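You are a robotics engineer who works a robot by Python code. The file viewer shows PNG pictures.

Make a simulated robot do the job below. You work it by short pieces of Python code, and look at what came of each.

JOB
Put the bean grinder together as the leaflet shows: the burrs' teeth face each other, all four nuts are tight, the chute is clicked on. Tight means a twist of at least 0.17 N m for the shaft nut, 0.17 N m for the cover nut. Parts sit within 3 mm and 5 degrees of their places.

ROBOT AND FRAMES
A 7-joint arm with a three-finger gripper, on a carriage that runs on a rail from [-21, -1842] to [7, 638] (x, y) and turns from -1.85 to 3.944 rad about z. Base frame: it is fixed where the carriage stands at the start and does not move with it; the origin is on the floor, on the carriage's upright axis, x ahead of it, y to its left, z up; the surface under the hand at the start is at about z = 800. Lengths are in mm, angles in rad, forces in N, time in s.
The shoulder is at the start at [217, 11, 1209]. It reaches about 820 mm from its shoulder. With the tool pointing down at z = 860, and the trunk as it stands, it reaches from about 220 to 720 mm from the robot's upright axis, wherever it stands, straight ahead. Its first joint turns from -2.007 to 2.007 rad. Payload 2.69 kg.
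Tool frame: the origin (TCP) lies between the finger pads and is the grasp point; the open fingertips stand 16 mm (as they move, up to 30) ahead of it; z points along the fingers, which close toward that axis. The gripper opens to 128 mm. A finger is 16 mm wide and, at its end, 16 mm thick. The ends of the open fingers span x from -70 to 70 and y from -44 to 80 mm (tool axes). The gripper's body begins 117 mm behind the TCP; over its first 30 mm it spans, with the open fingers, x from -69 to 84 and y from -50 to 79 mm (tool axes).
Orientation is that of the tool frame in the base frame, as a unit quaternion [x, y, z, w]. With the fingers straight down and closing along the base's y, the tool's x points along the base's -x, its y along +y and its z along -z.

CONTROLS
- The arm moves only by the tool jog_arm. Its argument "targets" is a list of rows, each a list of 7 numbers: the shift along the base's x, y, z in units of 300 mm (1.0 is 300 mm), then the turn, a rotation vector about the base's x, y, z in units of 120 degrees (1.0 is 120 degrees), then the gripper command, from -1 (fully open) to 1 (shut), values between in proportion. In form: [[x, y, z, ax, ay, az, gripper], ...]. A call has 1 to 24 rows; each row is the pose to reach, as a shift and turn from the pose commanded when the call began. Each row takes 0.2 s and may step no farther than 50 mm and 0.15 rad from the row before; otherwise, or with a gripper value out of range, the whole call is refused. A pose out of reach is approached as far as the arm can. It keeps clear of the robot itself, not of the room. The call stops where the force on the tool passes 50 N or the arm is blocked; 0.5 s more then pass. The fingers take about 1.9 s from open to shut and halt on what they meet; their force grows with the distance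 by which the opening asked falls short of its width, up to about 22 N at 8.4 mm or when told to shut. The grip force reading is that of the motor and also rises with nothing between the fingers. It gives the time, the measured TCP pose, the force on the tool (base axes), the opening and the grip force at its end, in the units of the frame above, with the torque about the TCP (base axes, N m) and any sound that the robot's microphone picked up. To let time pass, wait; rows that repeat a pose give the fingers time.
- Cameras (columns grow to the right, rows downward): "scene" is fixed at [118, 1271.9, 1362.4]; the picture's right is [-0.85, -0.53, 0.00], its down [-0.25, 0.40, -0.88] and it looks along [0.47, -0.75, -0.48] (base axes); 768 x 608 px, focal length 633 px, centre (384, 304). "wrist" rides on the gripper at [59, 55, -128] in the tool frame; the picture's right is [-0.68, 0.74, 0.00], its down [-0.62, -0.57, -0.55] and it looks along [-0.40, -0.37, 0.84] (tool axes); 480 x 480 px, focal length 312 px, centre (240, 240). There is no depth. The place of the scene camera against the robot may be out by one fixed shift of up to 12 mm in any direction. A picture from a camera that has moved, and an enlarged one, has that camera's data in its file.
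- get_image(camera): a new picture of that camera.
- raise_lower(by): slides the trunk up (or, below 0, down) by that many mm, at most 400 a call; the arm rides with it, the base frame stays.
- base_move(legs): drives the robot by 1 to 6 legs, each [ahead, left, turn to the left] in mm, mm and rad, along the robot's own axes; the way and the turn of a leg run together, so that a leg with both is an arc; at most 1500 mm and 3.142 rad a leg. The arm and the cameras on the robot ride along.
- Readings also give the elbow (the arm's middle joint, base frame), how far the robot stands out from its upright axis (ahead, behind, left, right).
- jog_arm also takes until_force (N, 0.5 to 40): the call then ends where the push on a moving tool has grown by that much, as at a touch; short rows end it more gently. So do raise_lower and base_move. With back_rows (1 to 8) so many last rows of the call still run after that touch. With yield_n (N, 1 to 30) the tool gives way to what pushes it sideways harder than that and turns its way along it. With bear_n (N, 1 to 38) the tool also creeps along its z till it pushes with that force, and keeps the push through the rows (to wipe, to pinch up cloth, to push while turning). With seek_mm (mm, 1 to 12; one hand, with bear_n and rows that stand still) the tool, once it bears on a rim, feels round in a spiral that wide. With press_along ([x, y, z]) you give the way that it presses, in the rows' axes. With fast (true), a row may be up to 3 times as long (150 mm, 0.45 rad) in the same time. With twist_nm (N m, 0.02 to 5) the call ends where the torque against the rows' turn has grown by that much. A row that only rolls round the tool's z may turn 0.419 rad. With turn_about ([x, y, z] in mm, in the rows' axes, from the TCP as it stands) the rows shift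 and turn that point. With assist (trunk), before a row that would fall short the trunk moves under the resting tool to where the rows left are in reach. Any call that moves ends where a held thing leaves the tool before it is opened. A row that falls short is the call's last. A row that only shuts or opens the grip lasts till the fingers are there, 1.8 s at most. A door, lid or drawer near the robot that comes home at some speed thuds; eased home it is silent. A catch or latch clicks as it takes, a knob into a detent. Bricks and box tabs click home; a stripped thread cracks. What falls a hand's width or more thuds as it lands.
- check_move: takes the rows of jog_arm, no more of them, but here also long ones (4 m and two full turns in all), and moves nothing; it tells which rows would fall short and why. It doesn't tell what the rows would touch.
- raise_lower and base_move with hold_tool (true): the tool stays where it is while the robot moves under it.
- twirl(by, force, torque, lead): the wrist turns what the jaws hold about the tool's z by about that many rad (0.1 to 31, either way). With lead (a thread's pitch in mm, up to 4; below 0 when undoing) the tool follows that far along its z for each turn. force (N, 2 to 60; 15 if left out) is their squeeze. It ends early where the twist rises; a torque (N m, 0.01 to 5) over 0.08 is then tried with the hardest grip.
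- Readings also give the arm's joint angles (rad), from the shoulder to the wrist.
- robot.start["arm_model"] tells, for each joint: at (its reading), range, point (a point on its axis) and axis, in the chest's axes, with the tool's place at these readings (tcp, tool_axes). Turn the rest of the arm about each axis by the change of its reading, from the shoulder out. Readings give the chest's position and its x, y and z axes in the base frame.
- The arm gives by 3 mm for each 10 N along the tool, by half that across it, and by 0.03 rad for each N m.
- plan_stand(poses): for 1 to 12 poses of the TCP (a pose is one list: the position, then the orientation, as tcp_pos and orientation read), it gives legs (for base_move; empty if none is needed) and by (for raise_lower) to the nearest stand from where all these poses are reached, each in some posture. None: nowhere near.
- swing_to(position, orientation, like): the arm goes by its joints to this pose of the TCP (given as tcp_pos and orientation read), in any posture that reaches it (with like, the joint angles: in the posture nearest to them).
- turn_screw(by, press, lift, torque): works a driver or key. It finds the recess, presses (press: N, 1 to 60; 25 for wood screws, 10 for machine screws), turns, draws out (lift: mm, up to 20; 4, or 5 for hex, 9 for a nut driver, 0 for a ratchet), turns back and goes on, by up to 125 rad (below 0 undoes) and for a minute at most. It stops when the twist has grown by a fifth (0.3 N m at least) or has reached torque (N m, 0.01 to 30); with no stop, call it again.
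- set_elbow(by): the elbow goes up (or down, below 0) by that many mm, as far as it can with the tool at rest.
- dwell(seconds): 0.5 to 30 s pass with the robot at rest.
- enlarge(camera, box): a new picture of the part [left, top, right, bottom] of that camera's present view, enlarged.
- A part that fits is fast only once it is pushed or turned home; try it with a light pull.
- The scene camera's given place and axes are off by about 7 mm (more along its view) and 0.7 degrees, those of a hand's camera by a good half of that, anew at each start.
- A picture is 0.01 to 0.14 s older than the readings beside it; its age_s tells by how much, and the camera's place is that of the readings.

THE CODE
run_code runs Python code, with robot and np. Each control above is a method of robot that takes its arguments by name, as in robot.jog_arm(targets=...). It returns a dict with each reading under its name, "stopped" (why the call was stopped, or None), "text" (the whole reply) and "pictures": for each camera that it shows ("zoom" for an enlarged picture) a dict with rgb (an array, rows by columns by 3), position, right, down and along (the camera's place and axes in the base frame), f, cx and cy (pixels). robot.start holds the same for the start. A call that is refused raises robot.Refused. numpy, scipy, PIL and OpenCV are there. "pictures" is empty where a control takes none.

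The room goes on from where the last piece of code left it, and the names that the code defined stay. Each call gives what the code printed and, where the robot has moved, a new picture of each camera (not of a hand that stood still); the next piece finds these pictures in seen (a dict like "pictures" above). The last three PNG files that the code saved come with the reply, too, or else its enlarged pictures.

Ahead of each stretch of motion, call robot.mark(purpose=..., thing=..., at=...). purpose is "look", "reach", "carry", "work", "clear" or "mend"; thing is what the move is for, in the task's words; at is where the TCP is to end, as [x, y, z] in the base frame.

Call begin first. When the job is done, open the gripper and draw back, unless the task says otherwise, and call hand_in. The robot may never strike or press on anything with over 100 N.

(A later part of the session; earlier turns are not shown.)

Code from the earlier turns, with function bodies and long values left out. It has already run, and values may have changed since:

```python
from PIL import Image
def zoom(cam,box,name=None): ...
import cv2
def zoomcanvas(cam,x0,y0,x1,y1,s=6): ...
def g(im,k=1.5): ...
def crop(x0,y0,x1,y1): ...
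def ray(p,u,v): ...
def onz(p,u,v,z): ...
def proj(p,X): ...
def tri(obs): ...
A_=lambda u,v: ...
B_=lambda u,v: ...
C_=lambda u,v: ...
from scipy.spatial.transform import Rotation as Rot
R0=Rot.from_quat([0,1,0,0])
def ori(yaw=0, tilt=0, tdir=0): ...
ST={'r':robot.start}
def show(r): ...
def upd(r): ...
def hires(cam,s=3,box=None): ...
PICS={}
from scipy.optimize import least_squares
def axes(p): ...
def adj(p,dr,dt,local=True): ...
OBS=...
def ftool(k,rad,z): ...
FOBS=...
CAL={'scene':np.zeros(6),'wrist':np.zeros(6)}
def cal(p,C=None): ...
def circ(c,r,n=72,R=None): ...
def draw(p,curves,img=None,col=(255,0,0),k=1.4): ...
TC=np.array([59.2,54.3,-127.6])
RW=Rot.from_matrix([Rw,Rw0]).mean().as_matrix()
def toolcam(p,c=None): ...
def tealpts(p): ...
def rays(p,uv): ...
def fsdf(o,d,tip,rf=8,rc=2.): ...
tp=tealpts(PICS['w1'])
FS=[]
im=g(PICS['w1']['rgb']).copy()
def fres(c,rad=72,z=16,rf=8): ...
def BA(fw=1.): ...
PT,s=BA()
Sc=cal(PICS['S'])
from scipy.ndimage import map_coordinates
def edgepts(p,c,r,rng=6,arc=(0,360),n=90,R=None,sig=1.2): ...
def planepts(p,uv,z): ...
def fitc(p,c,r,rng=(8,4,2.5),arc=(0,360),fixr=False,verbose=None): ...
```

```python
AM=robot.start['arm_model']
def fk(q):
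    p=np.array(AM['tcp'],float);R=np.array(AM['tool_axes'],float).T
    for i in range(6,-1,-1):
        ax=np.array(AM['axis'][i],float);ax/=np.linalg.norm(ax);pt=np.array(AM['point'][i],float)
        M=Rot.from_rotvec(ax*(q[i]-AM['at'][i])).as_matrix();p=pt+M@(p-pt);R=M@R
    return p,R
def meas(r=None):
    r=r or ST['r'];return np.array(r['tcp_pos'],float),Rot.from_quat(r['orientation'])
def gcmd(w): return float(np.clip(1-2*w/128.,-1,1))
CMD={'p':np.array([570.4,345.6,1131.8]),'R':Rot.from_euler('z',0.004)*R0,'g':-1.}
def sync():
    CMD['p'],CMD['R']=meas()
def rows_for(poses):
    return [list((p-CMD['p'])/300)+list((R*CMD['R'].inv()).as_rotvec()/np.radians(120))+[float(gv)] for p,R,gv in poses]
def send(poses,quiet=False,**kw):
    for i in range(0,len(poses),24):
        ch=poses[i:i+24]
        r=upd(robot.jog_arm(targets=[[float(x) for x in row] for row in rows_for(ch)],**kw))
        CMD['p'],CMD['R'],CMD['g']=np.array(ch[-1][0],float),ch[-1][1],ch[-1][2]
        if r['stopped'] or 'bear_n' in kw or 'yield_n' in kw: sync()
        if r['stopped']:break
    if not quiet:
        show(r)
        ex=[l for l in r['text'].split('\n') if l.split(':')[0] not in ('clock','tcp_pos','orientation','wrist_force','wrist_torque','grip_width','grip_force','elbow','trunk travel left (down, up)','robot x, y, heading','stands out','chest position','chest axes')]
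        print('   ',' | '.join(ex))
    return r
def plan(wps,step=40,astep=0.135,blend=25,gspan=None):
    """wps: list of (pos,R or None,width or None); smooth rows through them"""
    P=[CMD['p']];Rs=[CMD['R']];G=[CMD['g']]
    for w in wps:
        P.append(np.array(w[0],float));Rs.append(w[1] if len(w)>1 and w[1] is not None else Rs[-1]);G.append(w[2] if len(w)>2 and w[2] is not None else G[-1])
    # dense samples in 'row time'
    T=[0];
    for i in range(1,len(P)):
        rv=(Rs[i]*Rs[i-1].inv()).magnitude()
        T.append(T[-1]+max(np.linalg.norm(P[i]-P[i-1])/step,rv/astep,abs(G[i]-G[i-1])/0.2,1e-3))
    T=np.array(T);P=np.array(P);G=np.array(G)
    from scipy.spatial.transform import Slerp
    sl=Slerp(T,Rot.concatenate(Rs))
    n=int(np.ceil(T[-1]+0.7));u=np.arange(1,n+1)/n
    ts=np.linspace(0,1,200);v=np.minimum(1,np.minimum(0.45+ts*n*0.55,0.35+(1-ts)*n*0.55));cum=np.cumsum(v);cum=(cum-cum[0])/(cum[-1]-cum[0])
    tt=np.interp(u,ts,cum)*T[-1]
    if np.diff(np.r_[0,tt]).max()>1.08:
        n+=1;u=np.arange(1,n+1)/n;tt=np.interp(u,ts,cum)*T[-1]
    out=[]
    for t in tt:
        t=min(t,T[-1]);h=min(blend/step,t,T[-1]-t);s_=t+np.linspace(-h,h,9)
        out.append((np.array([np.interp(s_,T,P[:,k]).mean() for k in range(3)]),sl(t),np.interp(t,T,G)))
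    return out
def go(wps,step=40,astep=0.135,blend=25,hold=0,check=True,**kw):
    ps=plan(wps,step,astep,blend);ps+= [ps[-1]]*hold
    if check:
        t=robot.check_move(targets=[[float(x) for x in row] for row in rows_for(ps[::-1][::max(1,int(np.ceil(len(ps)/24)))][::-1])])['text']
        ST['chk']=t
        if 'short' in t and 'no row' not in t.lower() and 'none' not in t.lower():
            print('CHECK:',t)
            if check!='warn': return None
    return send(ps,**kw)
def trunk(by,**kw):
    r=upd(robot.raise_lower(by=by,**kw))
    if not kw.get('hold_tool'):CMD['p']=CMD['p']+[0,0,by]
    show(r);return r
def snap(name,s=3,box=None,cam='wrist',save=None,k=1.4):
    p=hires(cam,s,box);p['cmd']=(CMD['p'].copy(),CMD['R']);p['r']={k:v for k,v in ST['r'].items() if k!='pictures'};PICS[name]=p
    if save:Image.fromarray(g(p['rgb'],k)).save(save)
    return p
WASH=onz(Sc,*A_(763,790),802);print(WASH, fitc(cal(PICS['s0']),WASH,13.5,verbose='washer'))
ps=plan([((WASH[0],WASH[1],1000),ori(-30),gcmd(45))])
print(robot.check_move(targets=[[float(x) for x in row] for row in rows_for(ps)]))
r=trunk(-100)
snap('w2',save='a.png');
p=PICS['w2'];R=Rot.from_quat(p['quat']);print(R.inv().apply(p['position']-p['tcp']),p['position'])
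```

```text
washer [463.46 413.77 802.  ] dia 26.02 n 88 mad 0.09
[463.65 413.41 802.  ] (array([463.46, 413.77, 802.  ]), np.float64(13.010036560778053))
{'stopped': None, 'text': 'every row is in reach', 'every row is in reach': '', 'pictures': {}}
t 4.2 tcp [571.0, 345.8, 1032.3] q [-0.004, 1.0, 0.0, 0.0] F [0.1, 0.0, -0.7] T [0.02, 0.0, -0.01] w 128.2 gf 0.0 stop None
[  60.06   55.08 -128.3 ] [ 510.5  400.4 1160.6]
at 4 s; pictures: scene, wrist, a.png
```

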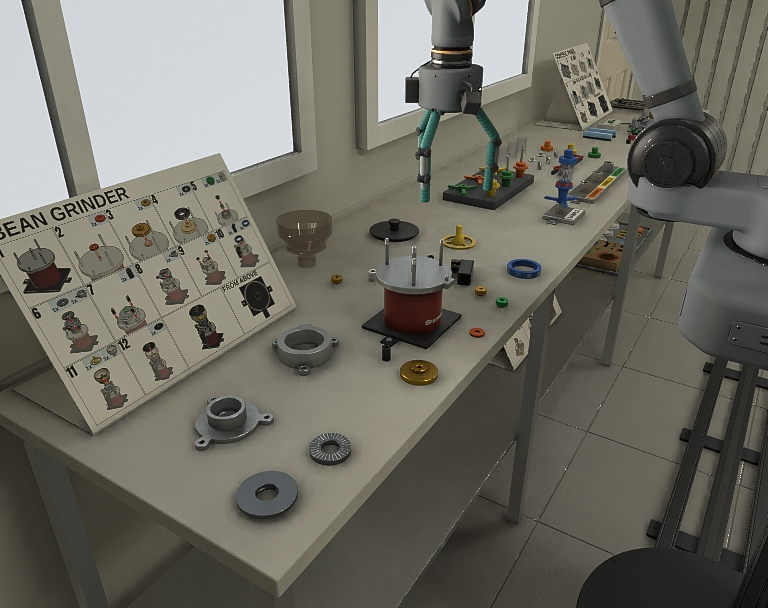

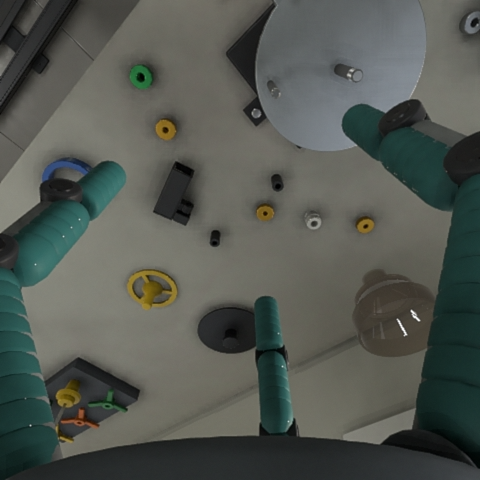

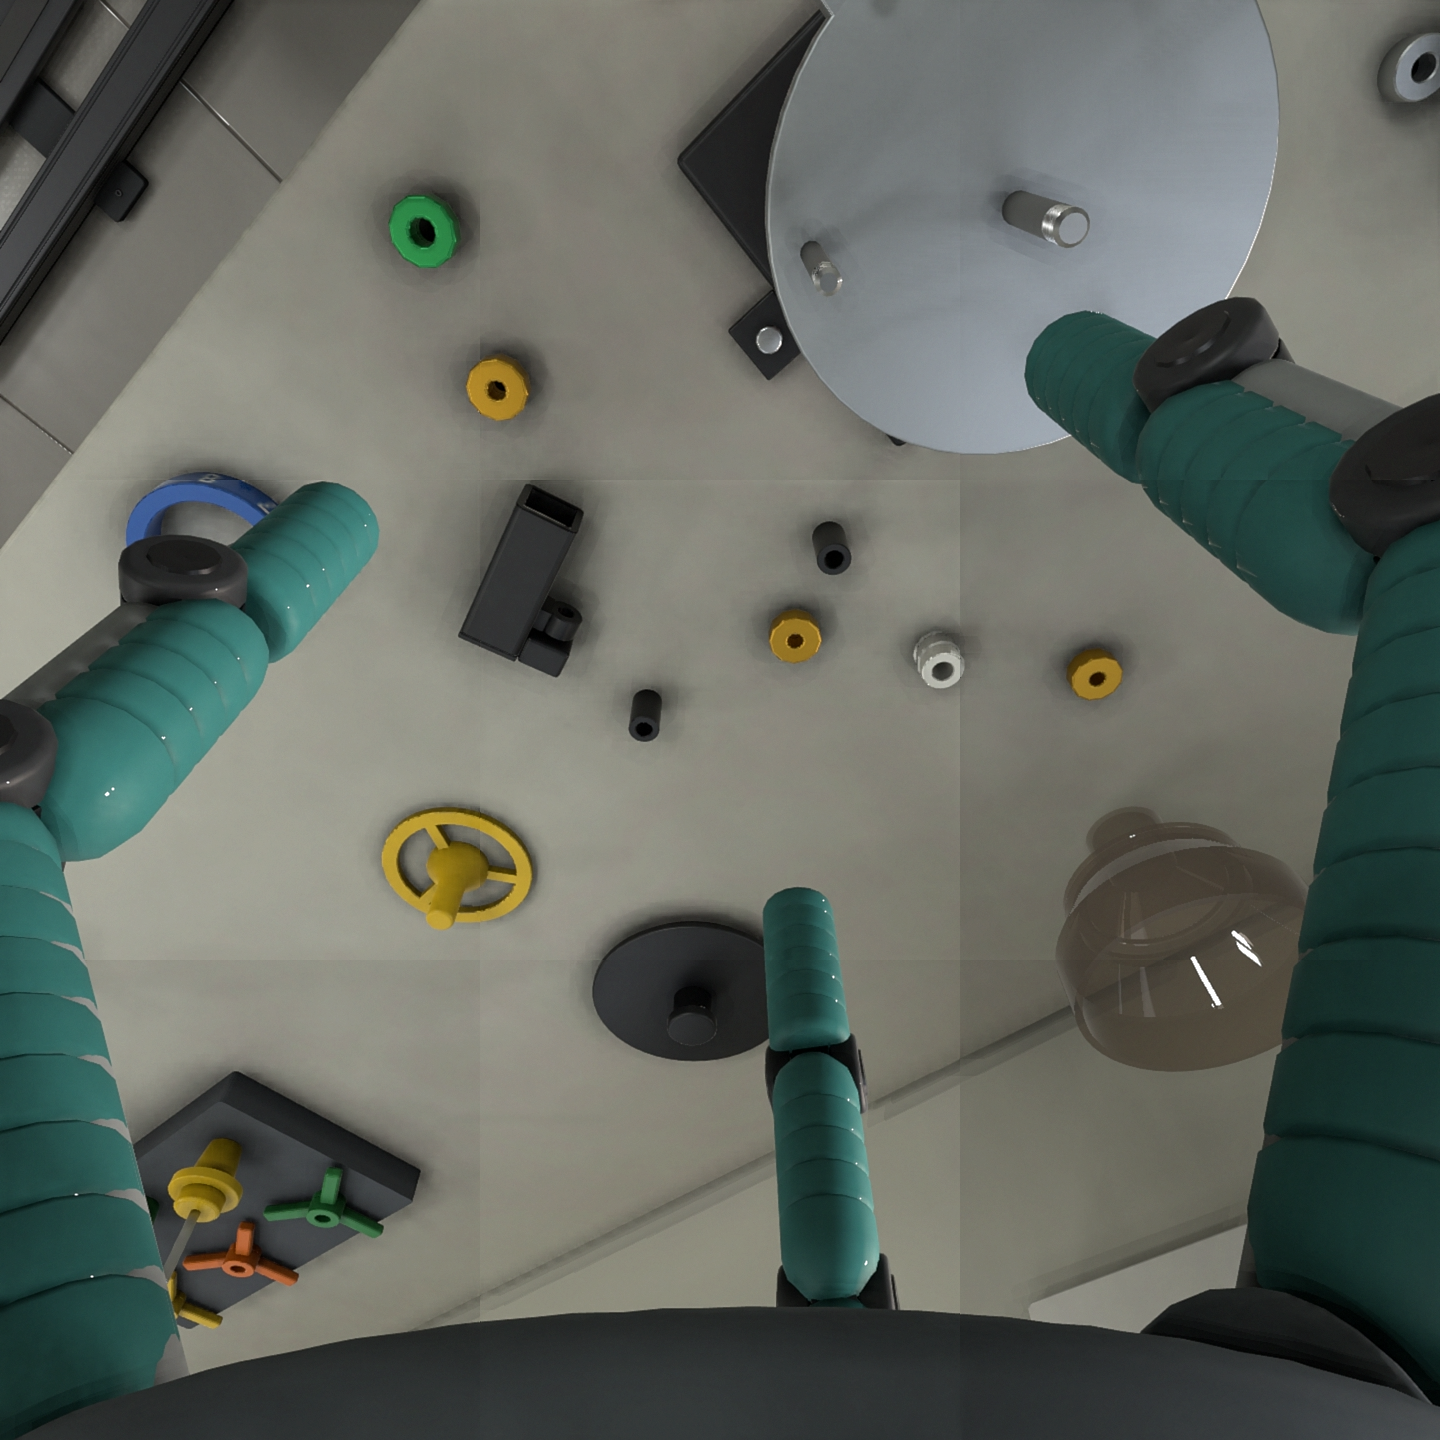

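```python
for n,u,v in [('gnut',423,231),('nut1',497,389),('sp2',644,728),('auger',942,670),('nut2',1097,679),('guard',439,919),('lid',692,1024),('shaft',1070,227),('lug',1423,68),('st240',828,280),('gw',325,1217),('ow',241,1268)]:OBS[n].append(('w2',u,v))
OBS['sp3']=[('w1',816,471),('w2',834,559)];OBS['nut3']=[('w1',785,547),('w2',795,640)]
def go(wps,step=40,astep=0.135,blend=25,hold=0,check=True,**kw):
    ps=plan(wps,step,astep,blend);ps+= [ps[-1]]*hold
    if check:
        t=robot.check_move(targets=[[float(x) for x in row] for row in rows_for(ps[::-1][::max(1,int(np.ceil(len(ps)/24)))][::-1])])['text']
        if 'every row is in reach' not in t:
            print('CHECK:',t)
            if check!='warn': raise RuntimeError('not in reach')
    return send(ps,**kw)
r=go([((463,414,990),ori(-30),gcmd(44)),((463,414,875),)])
snap('w3',save='a.png');snap('s3',6,(420,200,548,402),'scene',save='b.png');
p=PICS['w3'];R=Rot.from_quat(p['quat']);print(R.inv().apply(p['position']-p['tcp']),p['position'],fk(r['joint angles'])[0]+r['chest position'])
```

```text
t 7.2 tcp [462.4, 416.0, 875.9] q [0.258, 0.966, 0.0, 0.001] F [0.5, 0.7, 0.3] T [0.0, 0.0, -0.02] w 44.4 gf 0.2 stop None
    joint angles: [-0.372, 0.351, 0.461, 2.423, -0.075, 0.295, 0.475] | joints allow a turn about the tool's z of: [2.793, -3.84]
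[  58.78   54.14 -126.49] [ 438.2  492.3 1002.3] [463.29 413.87 874.98]
at 7 s; pictures: scene, wrist, a.png, b.png
```

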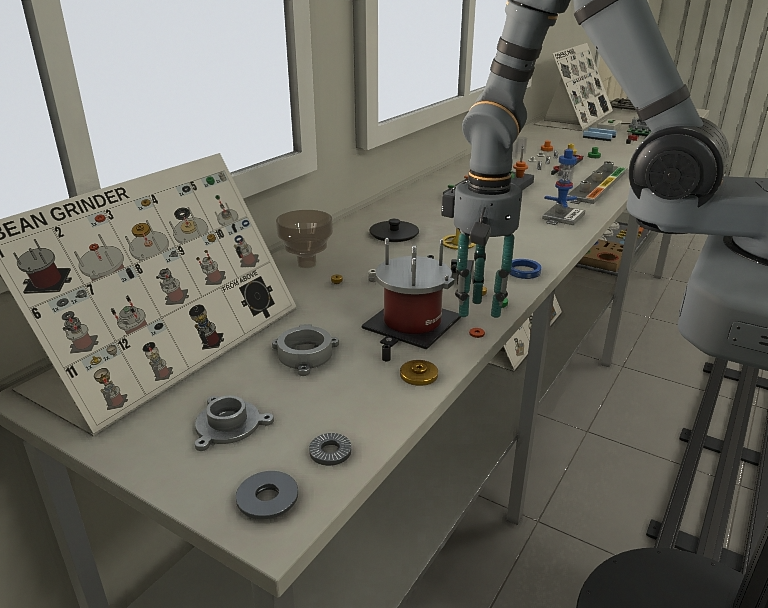

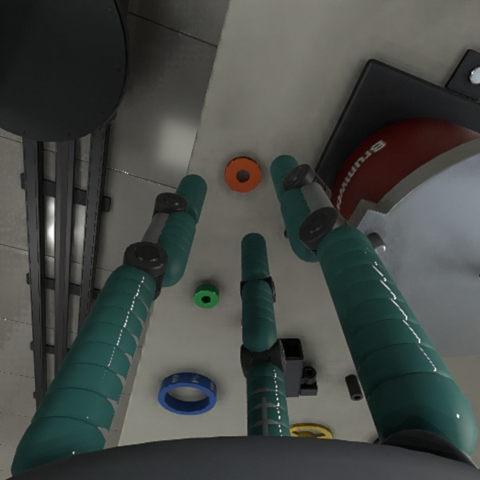

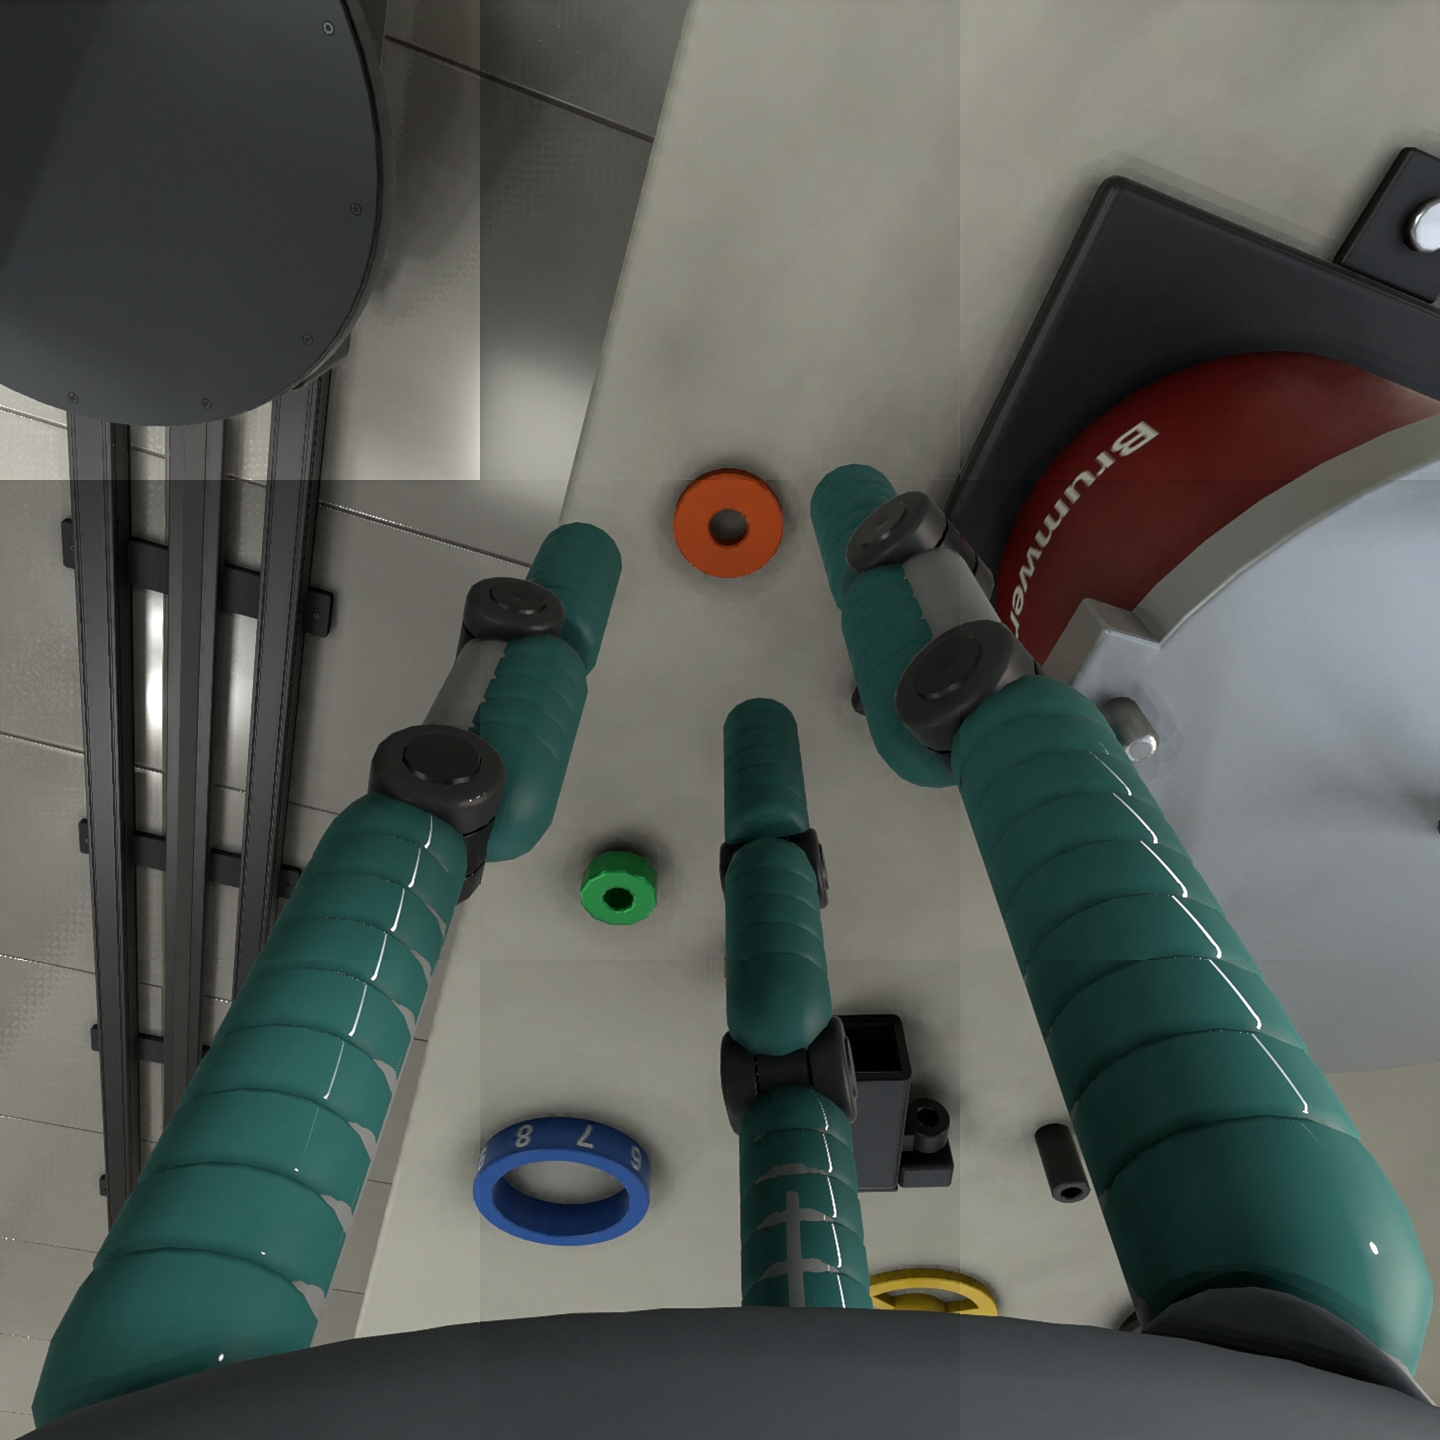

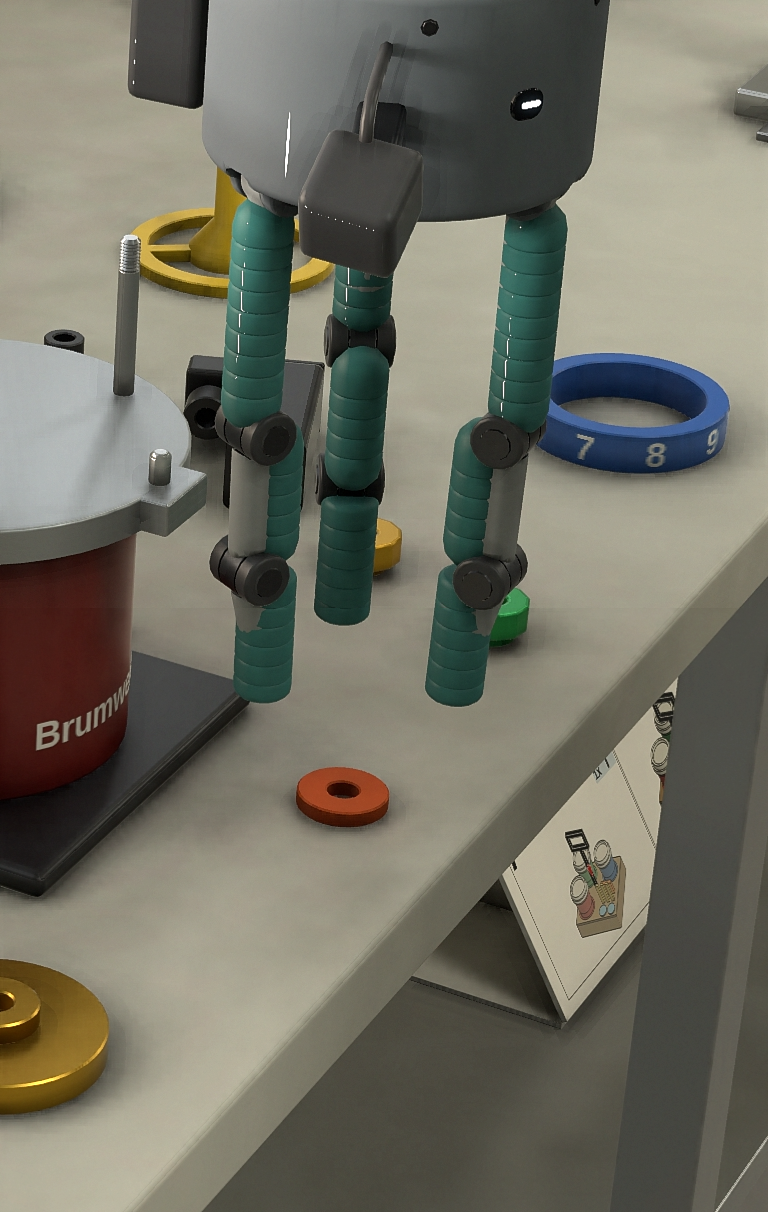

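```python
def usecmd(p,cmd=None):
    P,R=cmd or p['cmd']
    if p['cam']=='wrist':
        p.setdefault('given',(p['position'].copy(),axes(p)))
        p['position']=P+R.apply(TC);p['right'],p['down'],p['along']=(R.as_matrix()@RW).T
    p['tcp']=P.copy();p['quat']=R.as_quat();return p
for k in ['w2','w3','s3']:usecmd(PICS[k])
usecmd(PICS['w1'],(np.array([570.4,345.6,1131.8]),Rot.from_euler('z',0.004)*R0));usecmd(PICS['sf1'],(np.array([570.4,345.6,1131.8]),Rot.from_euler('z',0.004)*R0))
for n,u,v in [('gnut',619,899),('sp2',1071,1192),('pin',1141,747)]:OBS[n].append(('w3',u,v))
OBS['washer']=[('w3',728,525),('S',*A_(763,790))]
def fingerfit(p,guess_w,zg=30,verbose=True):
    pc=toolcam(p);tp=tealpts(p);d=rays(pc,tp);sets=[]
    for k in range(3):
        sd,zz=fsdf(pc['position'],d,ftool(k,guess_w/2+7.8,zg),7.7)
        m=(abs(sd)<1.8)&(zz>-9);sets.append(d[m][::3])
    f=lambda x:np.concatenate([fsdf(pc['position'],sets[k],ftool(k,x[0],x[1])+[x[2],x[3],0],7.7)[0] for k in range(3) if len(sets[k])])
    s=least_squares(f,[guess_w/2+7.8,zg,0.01,0.01],loss='cauchy',f_scale=.2)
    if verbose:print('rad,z,dx,dy',s.x,'mad',np.median(abs(s.fun)),[len(q) for q in sets])
    return s.x
fingerfit(PICS['w3'],44.4)
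FOBS+=[('s3',ftool(0,30,30),262,691),('s3',ftool(2,30,30),455,696),('s3',ftool(1,30,30),342,615)]
PT,s=BA()
for k,v in PT.items():print(k,v)
print(s.fun[-16:]*1.2);fingerfit(PICS['w3'],44.4)
```

```text
rad,z,dx,dy [30.65 32.52 -0.95 -0.99] mad 0.047635687634200785 [47, 43, 45]
{'scene': array([ 3.85,  5.7 , -4.71, -1.54, 13.86, -4.08]), 'wrist': array([-6.  , -3.95, -7.16, -1.49,  3.52, -9.13])} [2.1  2.06 1.78 2.13 2.33 2.26 2.02 2.35 1.21 0.45 0.4  0.31] rms 0.5844875145578083
gnut [466.57 298.45 813.59]
nut1 [517.56 276.88 813.14]
sp2 [658.08 215.7  822.4 ]
auger [724.51 331.8  818.31]
nut2 [778.41 379.08 811.2 ]
guard [663.84  70.25 840.59]
lid [817.2   96.78 825.97]
shaft [574.47 439.6  944.36]
lug [649.13 568.86 808.1 ]
st240 [547.55 394.47 946.52]
st240b [548.34 394.05 899.13]
st0b [627.95 438.99 899.  ]
pin [513.09 439.71 907.77]
gw [ 790.07 -210.9   835.61]
ow [ 788.67 -310.32  835.95]
ys [ 709.7  -208.59  913.7 ]
gs [ 707.88 -306.26  914.67]
sp3 [646.2  331.99 833.29]
nut3 [674.75 290.66 808.94]
washer [462.56 413.95 804.88]
[-0.42 -0.69 -0.38 -0.29 -0.5  -1.25 -0.31  0.12 -0.03  0.71  0.2  -0.43 -0.44 -0.68 -0.   -0.29]
rad,z,dx,dy [30.67 32.58 -0.94 -1.03] mad 0.05147336311480255 [47, 43, 45]
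at 7 s; pictures: none, as the robot has not moved
```

```python
robot.mark(purpose='reach',thing='washer',at=[462.6,414,831])
r=go([((462.6,414,836),None,gcmd(36))],step=25)
r=send([(np.array([462.6,414,z]),CMD['R'],CMD['g']) for z in np.arange(835,826,-1.)],until_force=3)
print(fk(r['joint angles'])[0]+r['chest position'])
snap('w4',4,(160,140,340,320),save='a.png');snap('s4',6,(430,270,530,360),'scene',save='b.png');
```

```text
t 8.3 tcp [463.2, 417.0, 836.5] q [0.257, 0.966, -0.001, 0.0] F [0.7, 0.7, 1.1] T [0.01, 0.01, 0.0] w 35.5 gf 0.0 stop None
    joint angles: [-0.382, 0.37, 0.613, 2.421, -0.033, 0.124, 0.51] | joints allow a turn about the tool's z of: [2.793, -3.84]
t 10.5 tcp [464.1, 414.2, 830.1] q [0.257, 0.966, -0.001, 0.0] F [-0.1, -0.6, 0.0] T [0.02, 0.01, 0.02] w 35.3 gf 0.1 stop stopped in row 9: the force on the tool changed by as much as was asked; the commanded pose now lies on the row's line, as far along as the tool got
    joint angles: [-0.38, 0.374, 0.639, 2.417, -0.026, 0.098, 0.51] | joints allow a turn about the tool's z of: [2.793, -3.84] | stopped in row 9: the force on the tool changed by as much as was asked; the commanded pose now lies on the row's line, as far along as the tool got
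[464.27 411.28 830.2 ]
at 10 s; pictures: scene, wrist, a.png, b.png
```

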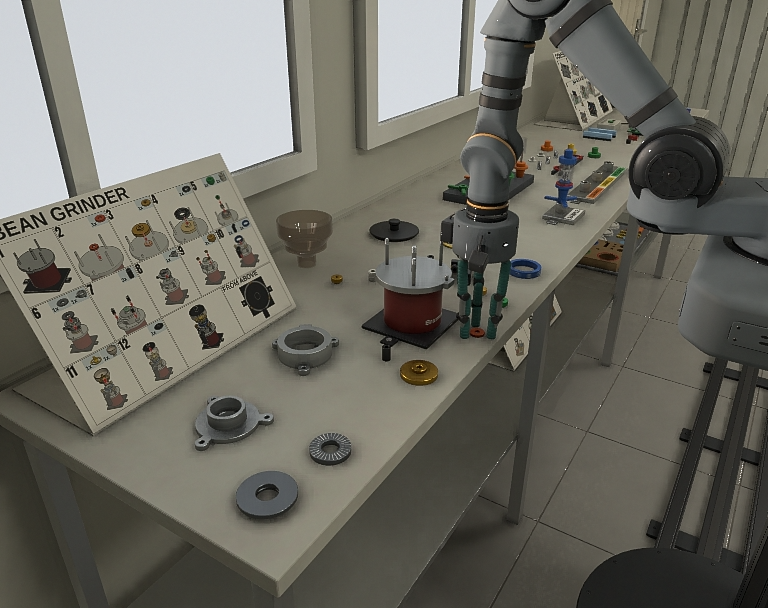

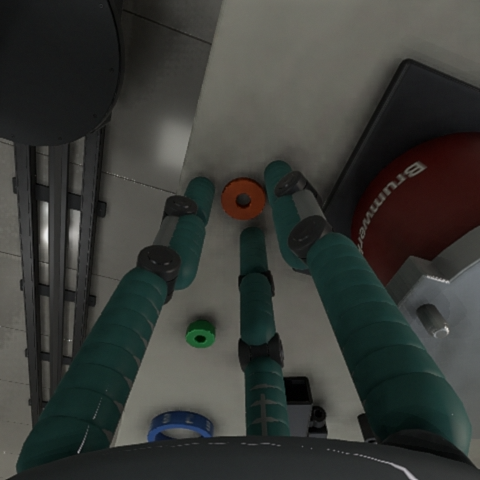

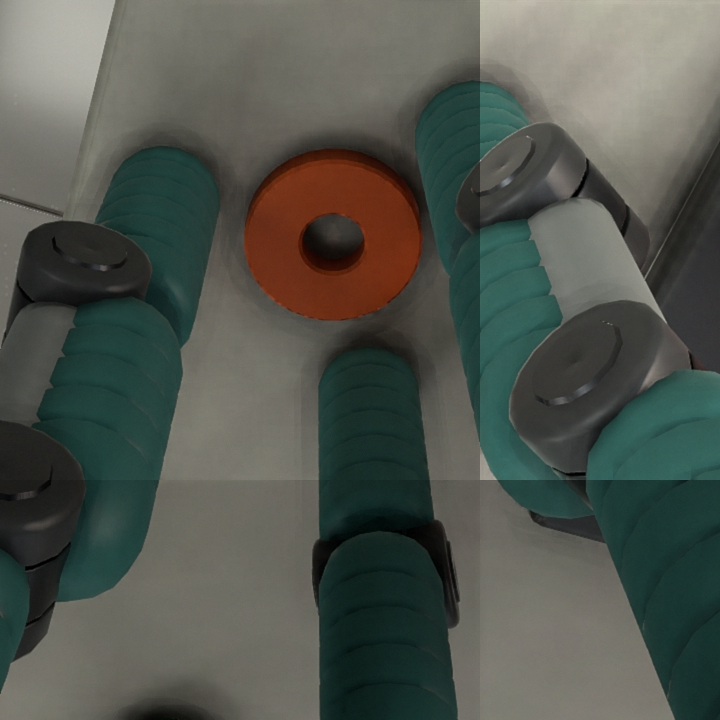

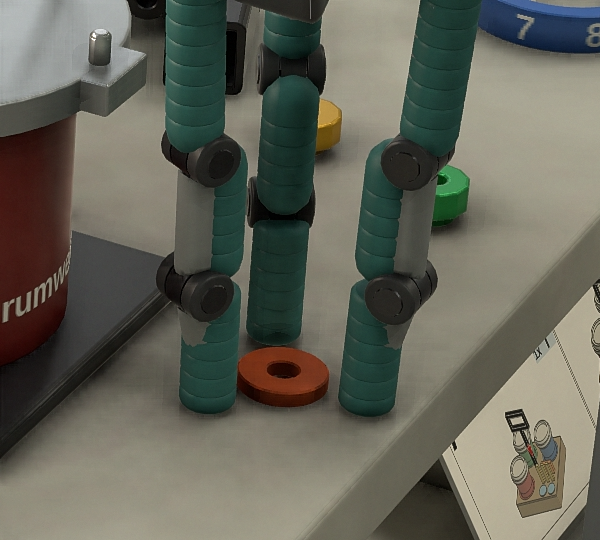

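```python
def send(poses,quiet=False,**kw):
    for i in range(0,len(poses),24):
        ch=poses[i:i+24];p0=CMD['p'].copy()
        r=upd(robot.jog_arm(targets=[[float(x) for x in row] for row in rows_for(ch)],**kw))
        CMD['p'],CMD['R'],CMD['g']=np.array(ch[-1][0],float),ch[-1][1],ch[-1][2]
        if r['stopped'] and "lies on the row's line" in r['stopped']:
            import re
            k=int(re.search(r'row (\d+)',r['stopped']).group(1))-1
            m=best(r);d=np.array(ch[k][0])-p0
            if np.linalg.norm(d)>1e-6:
                d/=np.linalg.norm(d);CMD['p']=p0+d*((m-p0)@d)
            else: CMD['p']=p0
            CMD['R'],CMD['g']=ch[k][1],ch[k][2]
        elif r['stopped'] or 'bear_n' in kw or 'yield_n' in kw:
            CMD['p']=best(r);CMD['R']=meas(r)[1]
        if r['stopped']:break
    if not quiet:
        show(r)
        ex=[l for l in r['text'].split('\n') if l.split(':')[0] not in ('clock','tcp_pos','orientation','wrist_force','wrist_torque','grip_width','grip_force','elbow','trunk travel left (down, up)','robot x, y, heading','stands out','chest position','chest axes') and not l.startswith('stopped in row')]
        print('   ',' | '.join(ex),'| best',best(r),'cmd',CMD['p'])
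    return r
def best(r=None):
    r=r or ST['r'];return (np.array(r['tcp_pos'])+fk(r['joint angles'])[0]+r['chest position'])/2
CMD['p']=np.array([462.6,414,830.1]);CMD['R']=ori(-30)
usecmd(PICS['w4'],(CMD['p'].copy(),CMD['R']))
def flip(p):  # tool-frame camera
    return toolcam(p)
pc=toolcam(PICS['w4']);fitc(pc,[0,0,25.8],13,rng=(12,5,3),arc=(150,300),verbose='washer(tool)');fitc(pc,[0,0,25.8],4.7,rng=(12,5,3),verbose='hole')
fingerfit(PICS['w4'],35.3)
def grip(w=None,n=1,**kw):
    return send([(CMD['p'],CMD['R'],1. if w is None else gcmd(w))]*n,**kw)
r=grip()
snap('w5',4,(180,140,300,260),save='a.png');
```

```text
washer(tool) [ 1.56  0.93 25.8 ] dia 25.74 n 90 mad 0.04
hole [ 1.6   0.96 25.8 ] dia 9.11 n 79 mad 0.04
rad,z,dx,dy [25.75 30.67 -0.23 -0.39] mad 0.046216737829926524 [62, 58, 60]
t 11.9 tcp [462.9, 414.8, 830.7] q [0.257, 0.966, -0.001, 0.001] F [0.2, 0.7, -0.7] T [0.03, 0.0, 0.02] w 24.6 gf 21.8 stop None
    mean force: [0.09, -0.08, 0.05] | joint angles: [-0.382, 0.374, 0.639, 2.419, -0.028, 0.096, 0.513] | joints allow a turn about the tool's z of: [2.793, -3.84] | best [463.26 413.46 830.39] cmd [462.6 414.  830.1]
at 12 s; pictures: scene, wrist, a.png
```

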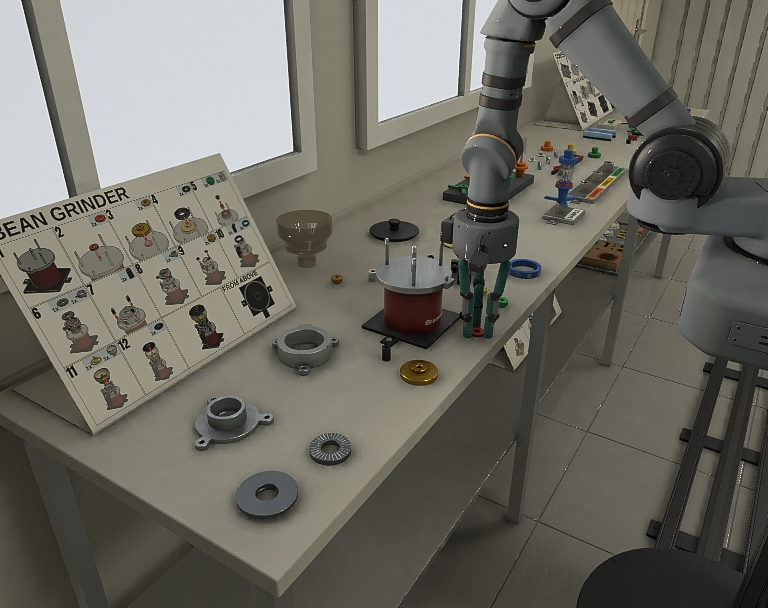

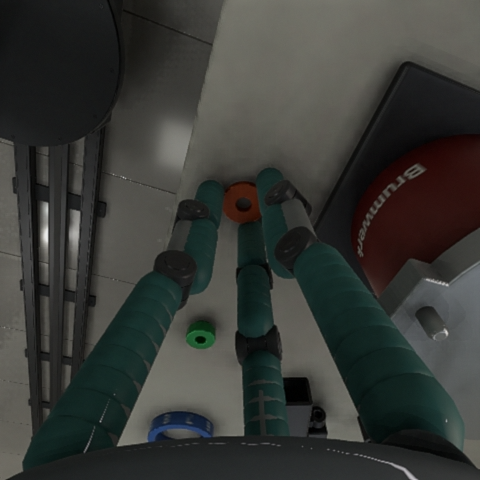

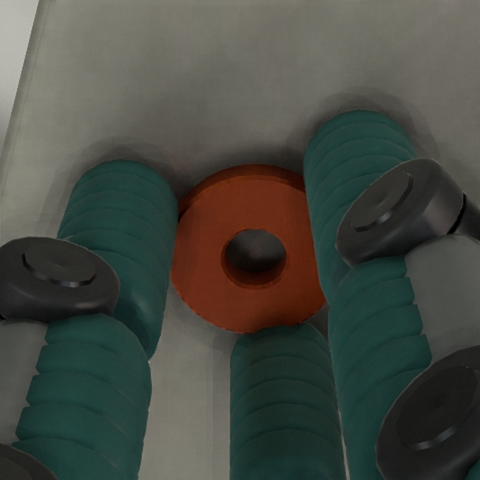

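```python
pc=toolcam(PICS['w5']);fitc(pc,[0,0,25.8],4.55,rng=(8,5,3),verbose='hole')
SH=np.array([574.5,439.6])
robot.mark(purpose='carry',thing='washer',at=[574.5,439.6,930])
r=go([((462.6,414,1005),),((*SH,1008),)],blend=35)
usecmd(snap('w6',3,save='a.png'));usecmd(snap('s6',6,(360,190,488,291),'scene',save='b.png'));
```

```text
hole [-0.28 -0.64 25.8 ] dia 9.46 n 90 mad 0.08
t 14.0 tcp [573.0, 442.3, 1007.6] q [0.257, 0.967, -0.001, -0.001] F [-0.5, 0.0, -0.5] T [0.0, -0.03, 0.0] w 24.5 gf 22.2 stop None
    joint angles: [-0.298, 0.182, 0.405, 1.716, -0.33, 1.199, 0.314] | joints allow a turn about the tool's z of: [2.967, -3.491] | best [ 573.53  440.9  1007.8 ] cmd [ 574.5  439.6 1008. ]
at 14 s; pictures: scene, wrist, a.png, b.png
```

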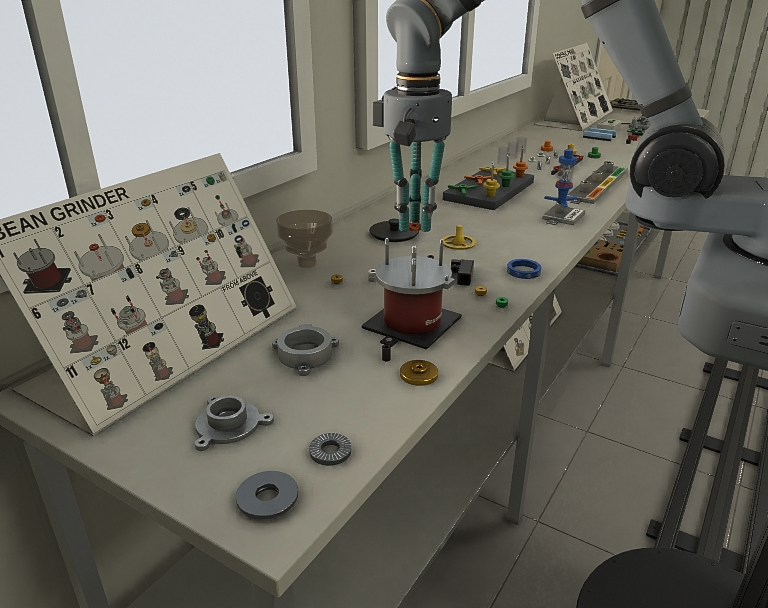

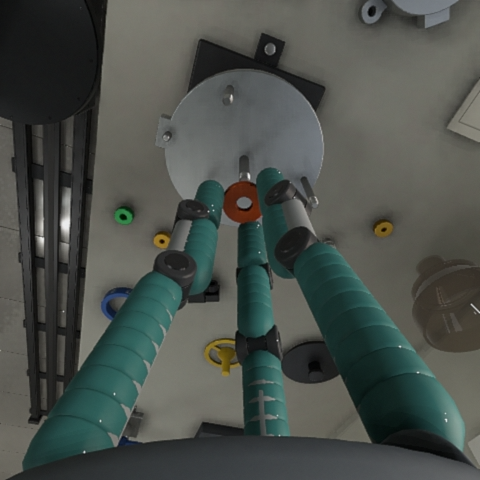

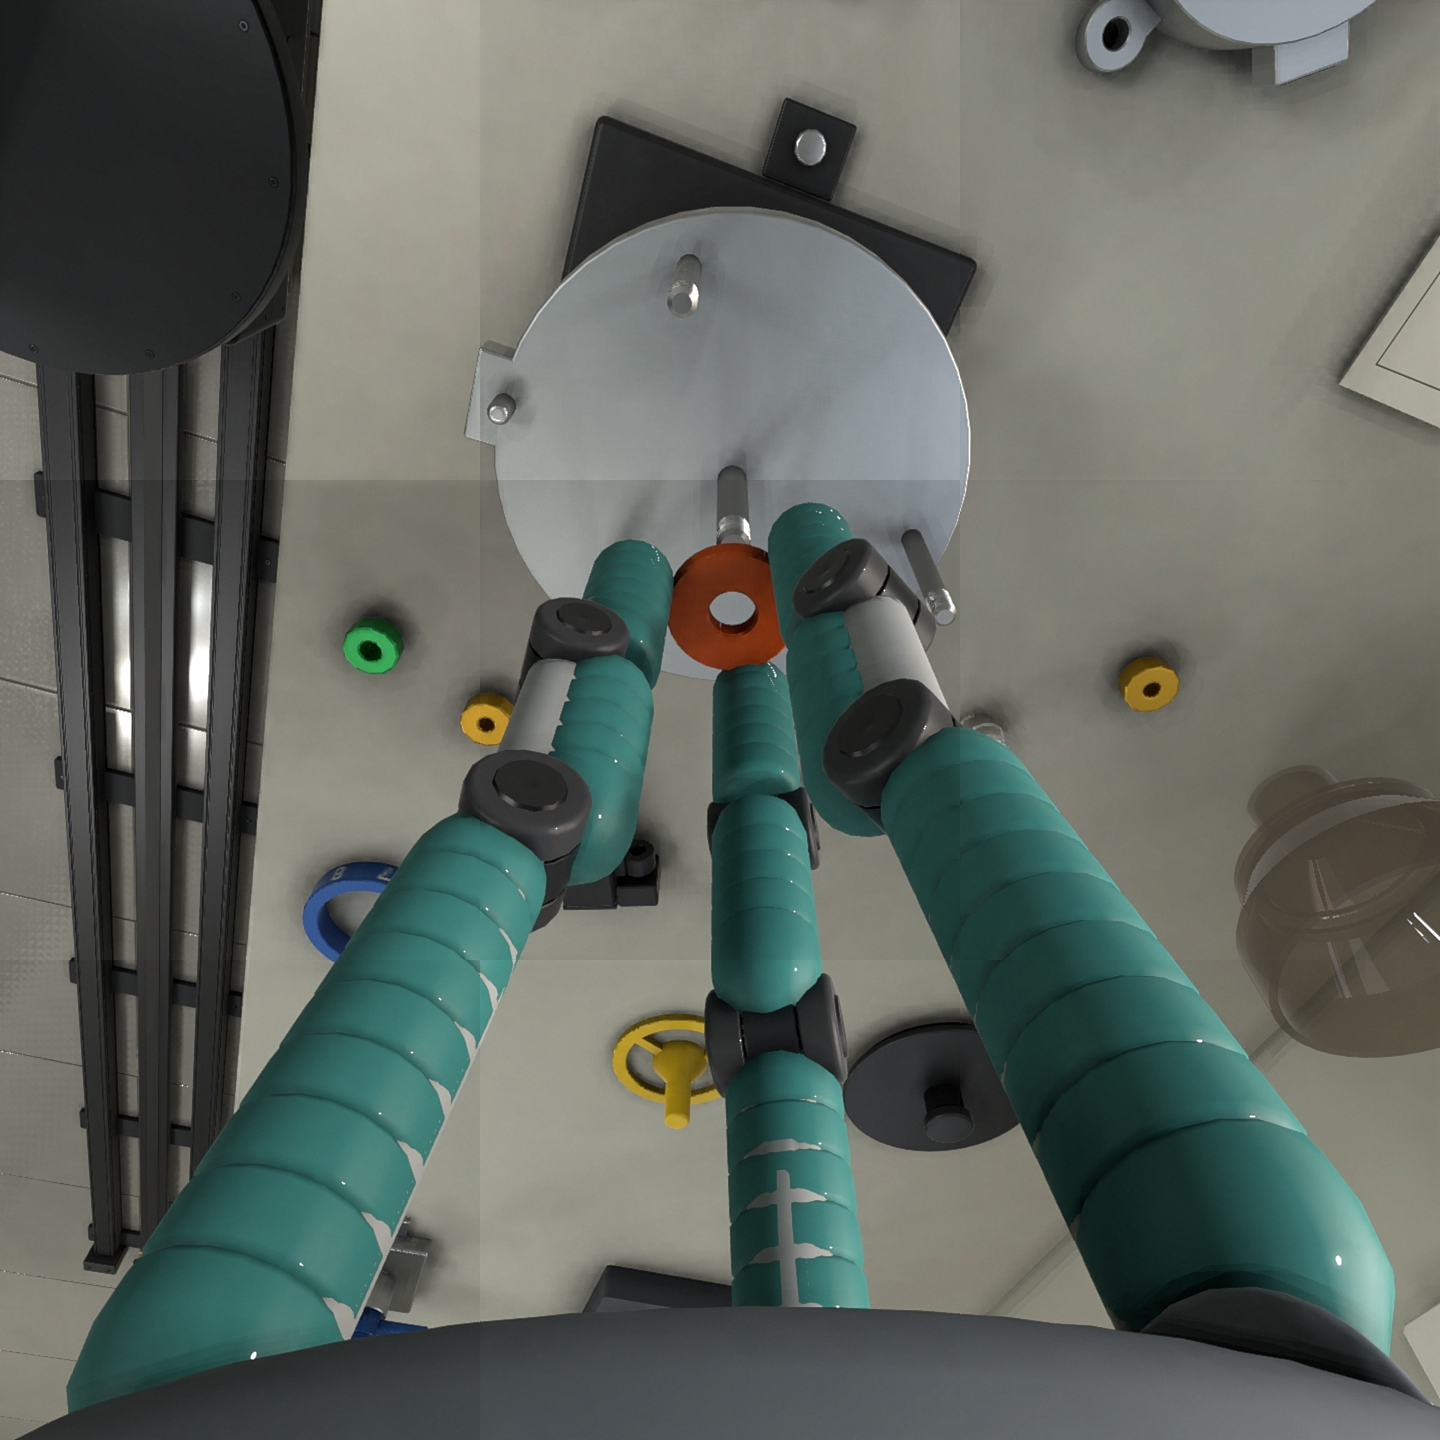

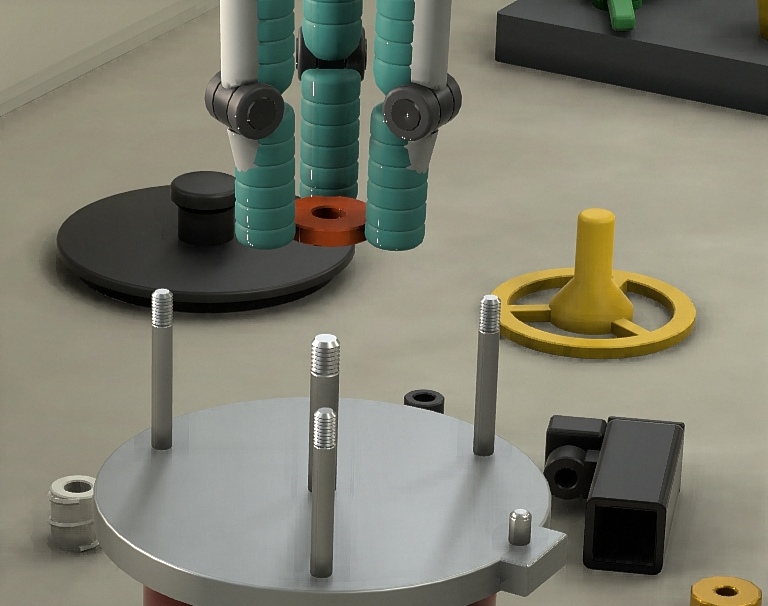

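```python
for n,u,v in [('gnut',371,651),('nut1',486,724),('nut2',1152,689),('guard',677,1122),('lid',949,1125),('lug',1116,34),('pin',498,412)]:OBS[n].append(('w6',u,v))
OBS['st0']=[('w6',944,617),('S',*A_(222,232))];OBS['st120']=[('w6',681,303),('S',*A_(385,351))]
PT,s=BA()
for k,v in PT.items():print(k,v)
print('stud mean',(PT['st0']+PT['st120']+PT['st240'])/3)
for k in ['w1','w2','w6','s0']:
    p=cal(PICS[k]);fitc(p,[574.5,439.6,899],65,rng=(6,3,2),verbose=k,arc={'w1':(200,420),'w2':(200,420),'w6':(0,220),'s0':(200,420)}[k])
pc=toolcam(PICS['w6']);fitc(pc,[0,0,25.8],4.7,rng=(6,3,2),verbose='hole',arc=(150,300));fitc(pc,[0,0,25.8],13,rng=(6,3,2),verbose='washer')
p=cal(PICS['w6']);cur=[circ([*SH,z],4,30) for z in (899,944.5)]+[circ([SH[0]+53*np.cos(a),SH[1]+53*np.sin(a),z],3,24) for a in np.radians([0,120,240]) for z in (899,946.5)]+[circ([*SH,899],65,100)]
Image.fromarray(cv2.resize(draw(p,cur)[180:720,440:1000],None,fx=2,fy=2,interpolation=cv2.INTER_CUBIC)).save('a.png')
```

```text
{'scene': array([ 5.44,  5.79, -4.29, -1.51, 15.35, -2.86]), 'wrist': array([-6.67, -4.93, -7.45, -1.3 ,  3.38, -9.08])} [1.97 1.89 1.68 1.97 2.18 2.03 1.89 2.14 1.2  0.41 0.38 0.3 ] rms 0.6154610999207467
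gnut [466.86 297.98 813.59]
nut1 [517.77 276.5  813.24]
sp2 [658.19 215.35 822.69]
auger [724.61 331.32 818.59]
nut2 [778.45 378.55 811.47]
guard [663.97  70.04 840.97]
lid [816.68  96.56 827.04]
shaft [574.72 439.26 944.24]
lug [649.48 568.29 808.04]
st240 [547.78 394.15 946.42]
st240b [548.58 393.69 899.05]
st0b [628.16 438.57 898.96]
pin [513.28 439.47 907.67]
gw [ 789.67 -210.55  836.76]
ow [ 788.18 -309.7   837.27]
ys [ 709.44 -208.17  914.67]
gs [ 707.45 -305.45  915.82]
sp3 [646.27 331.61 833.76]
nut3 [674.78 290.28 809.48]
washer [462.78 413.63 804.87]
st0 [628.41 437.2  945.19]
st120 [549.46 484.47 945.68]
stud mean [575.22 438.61 945.76]
w1 [573.91 440.82 899.  ] dia 127.20 n 89 mad 0.09
w2 [573.94 439.94 899.  ] dia 127.63 n 59 mad 0.10
w6 [574.43 440.64 899.  ] dia 128.45 n 28 mad 0.18
s0 [573.94 440.21 899.  ] dia 127.14 n 81 mad 0.20
hole [ 0.93  1.05 25.8 ] dia 8.95 n 90 mad 0.01
washer [ 0.03  0.52 25.8 ] dia 27.05 n 59 mad 0.14
at 14 s; pictures: a.png
```

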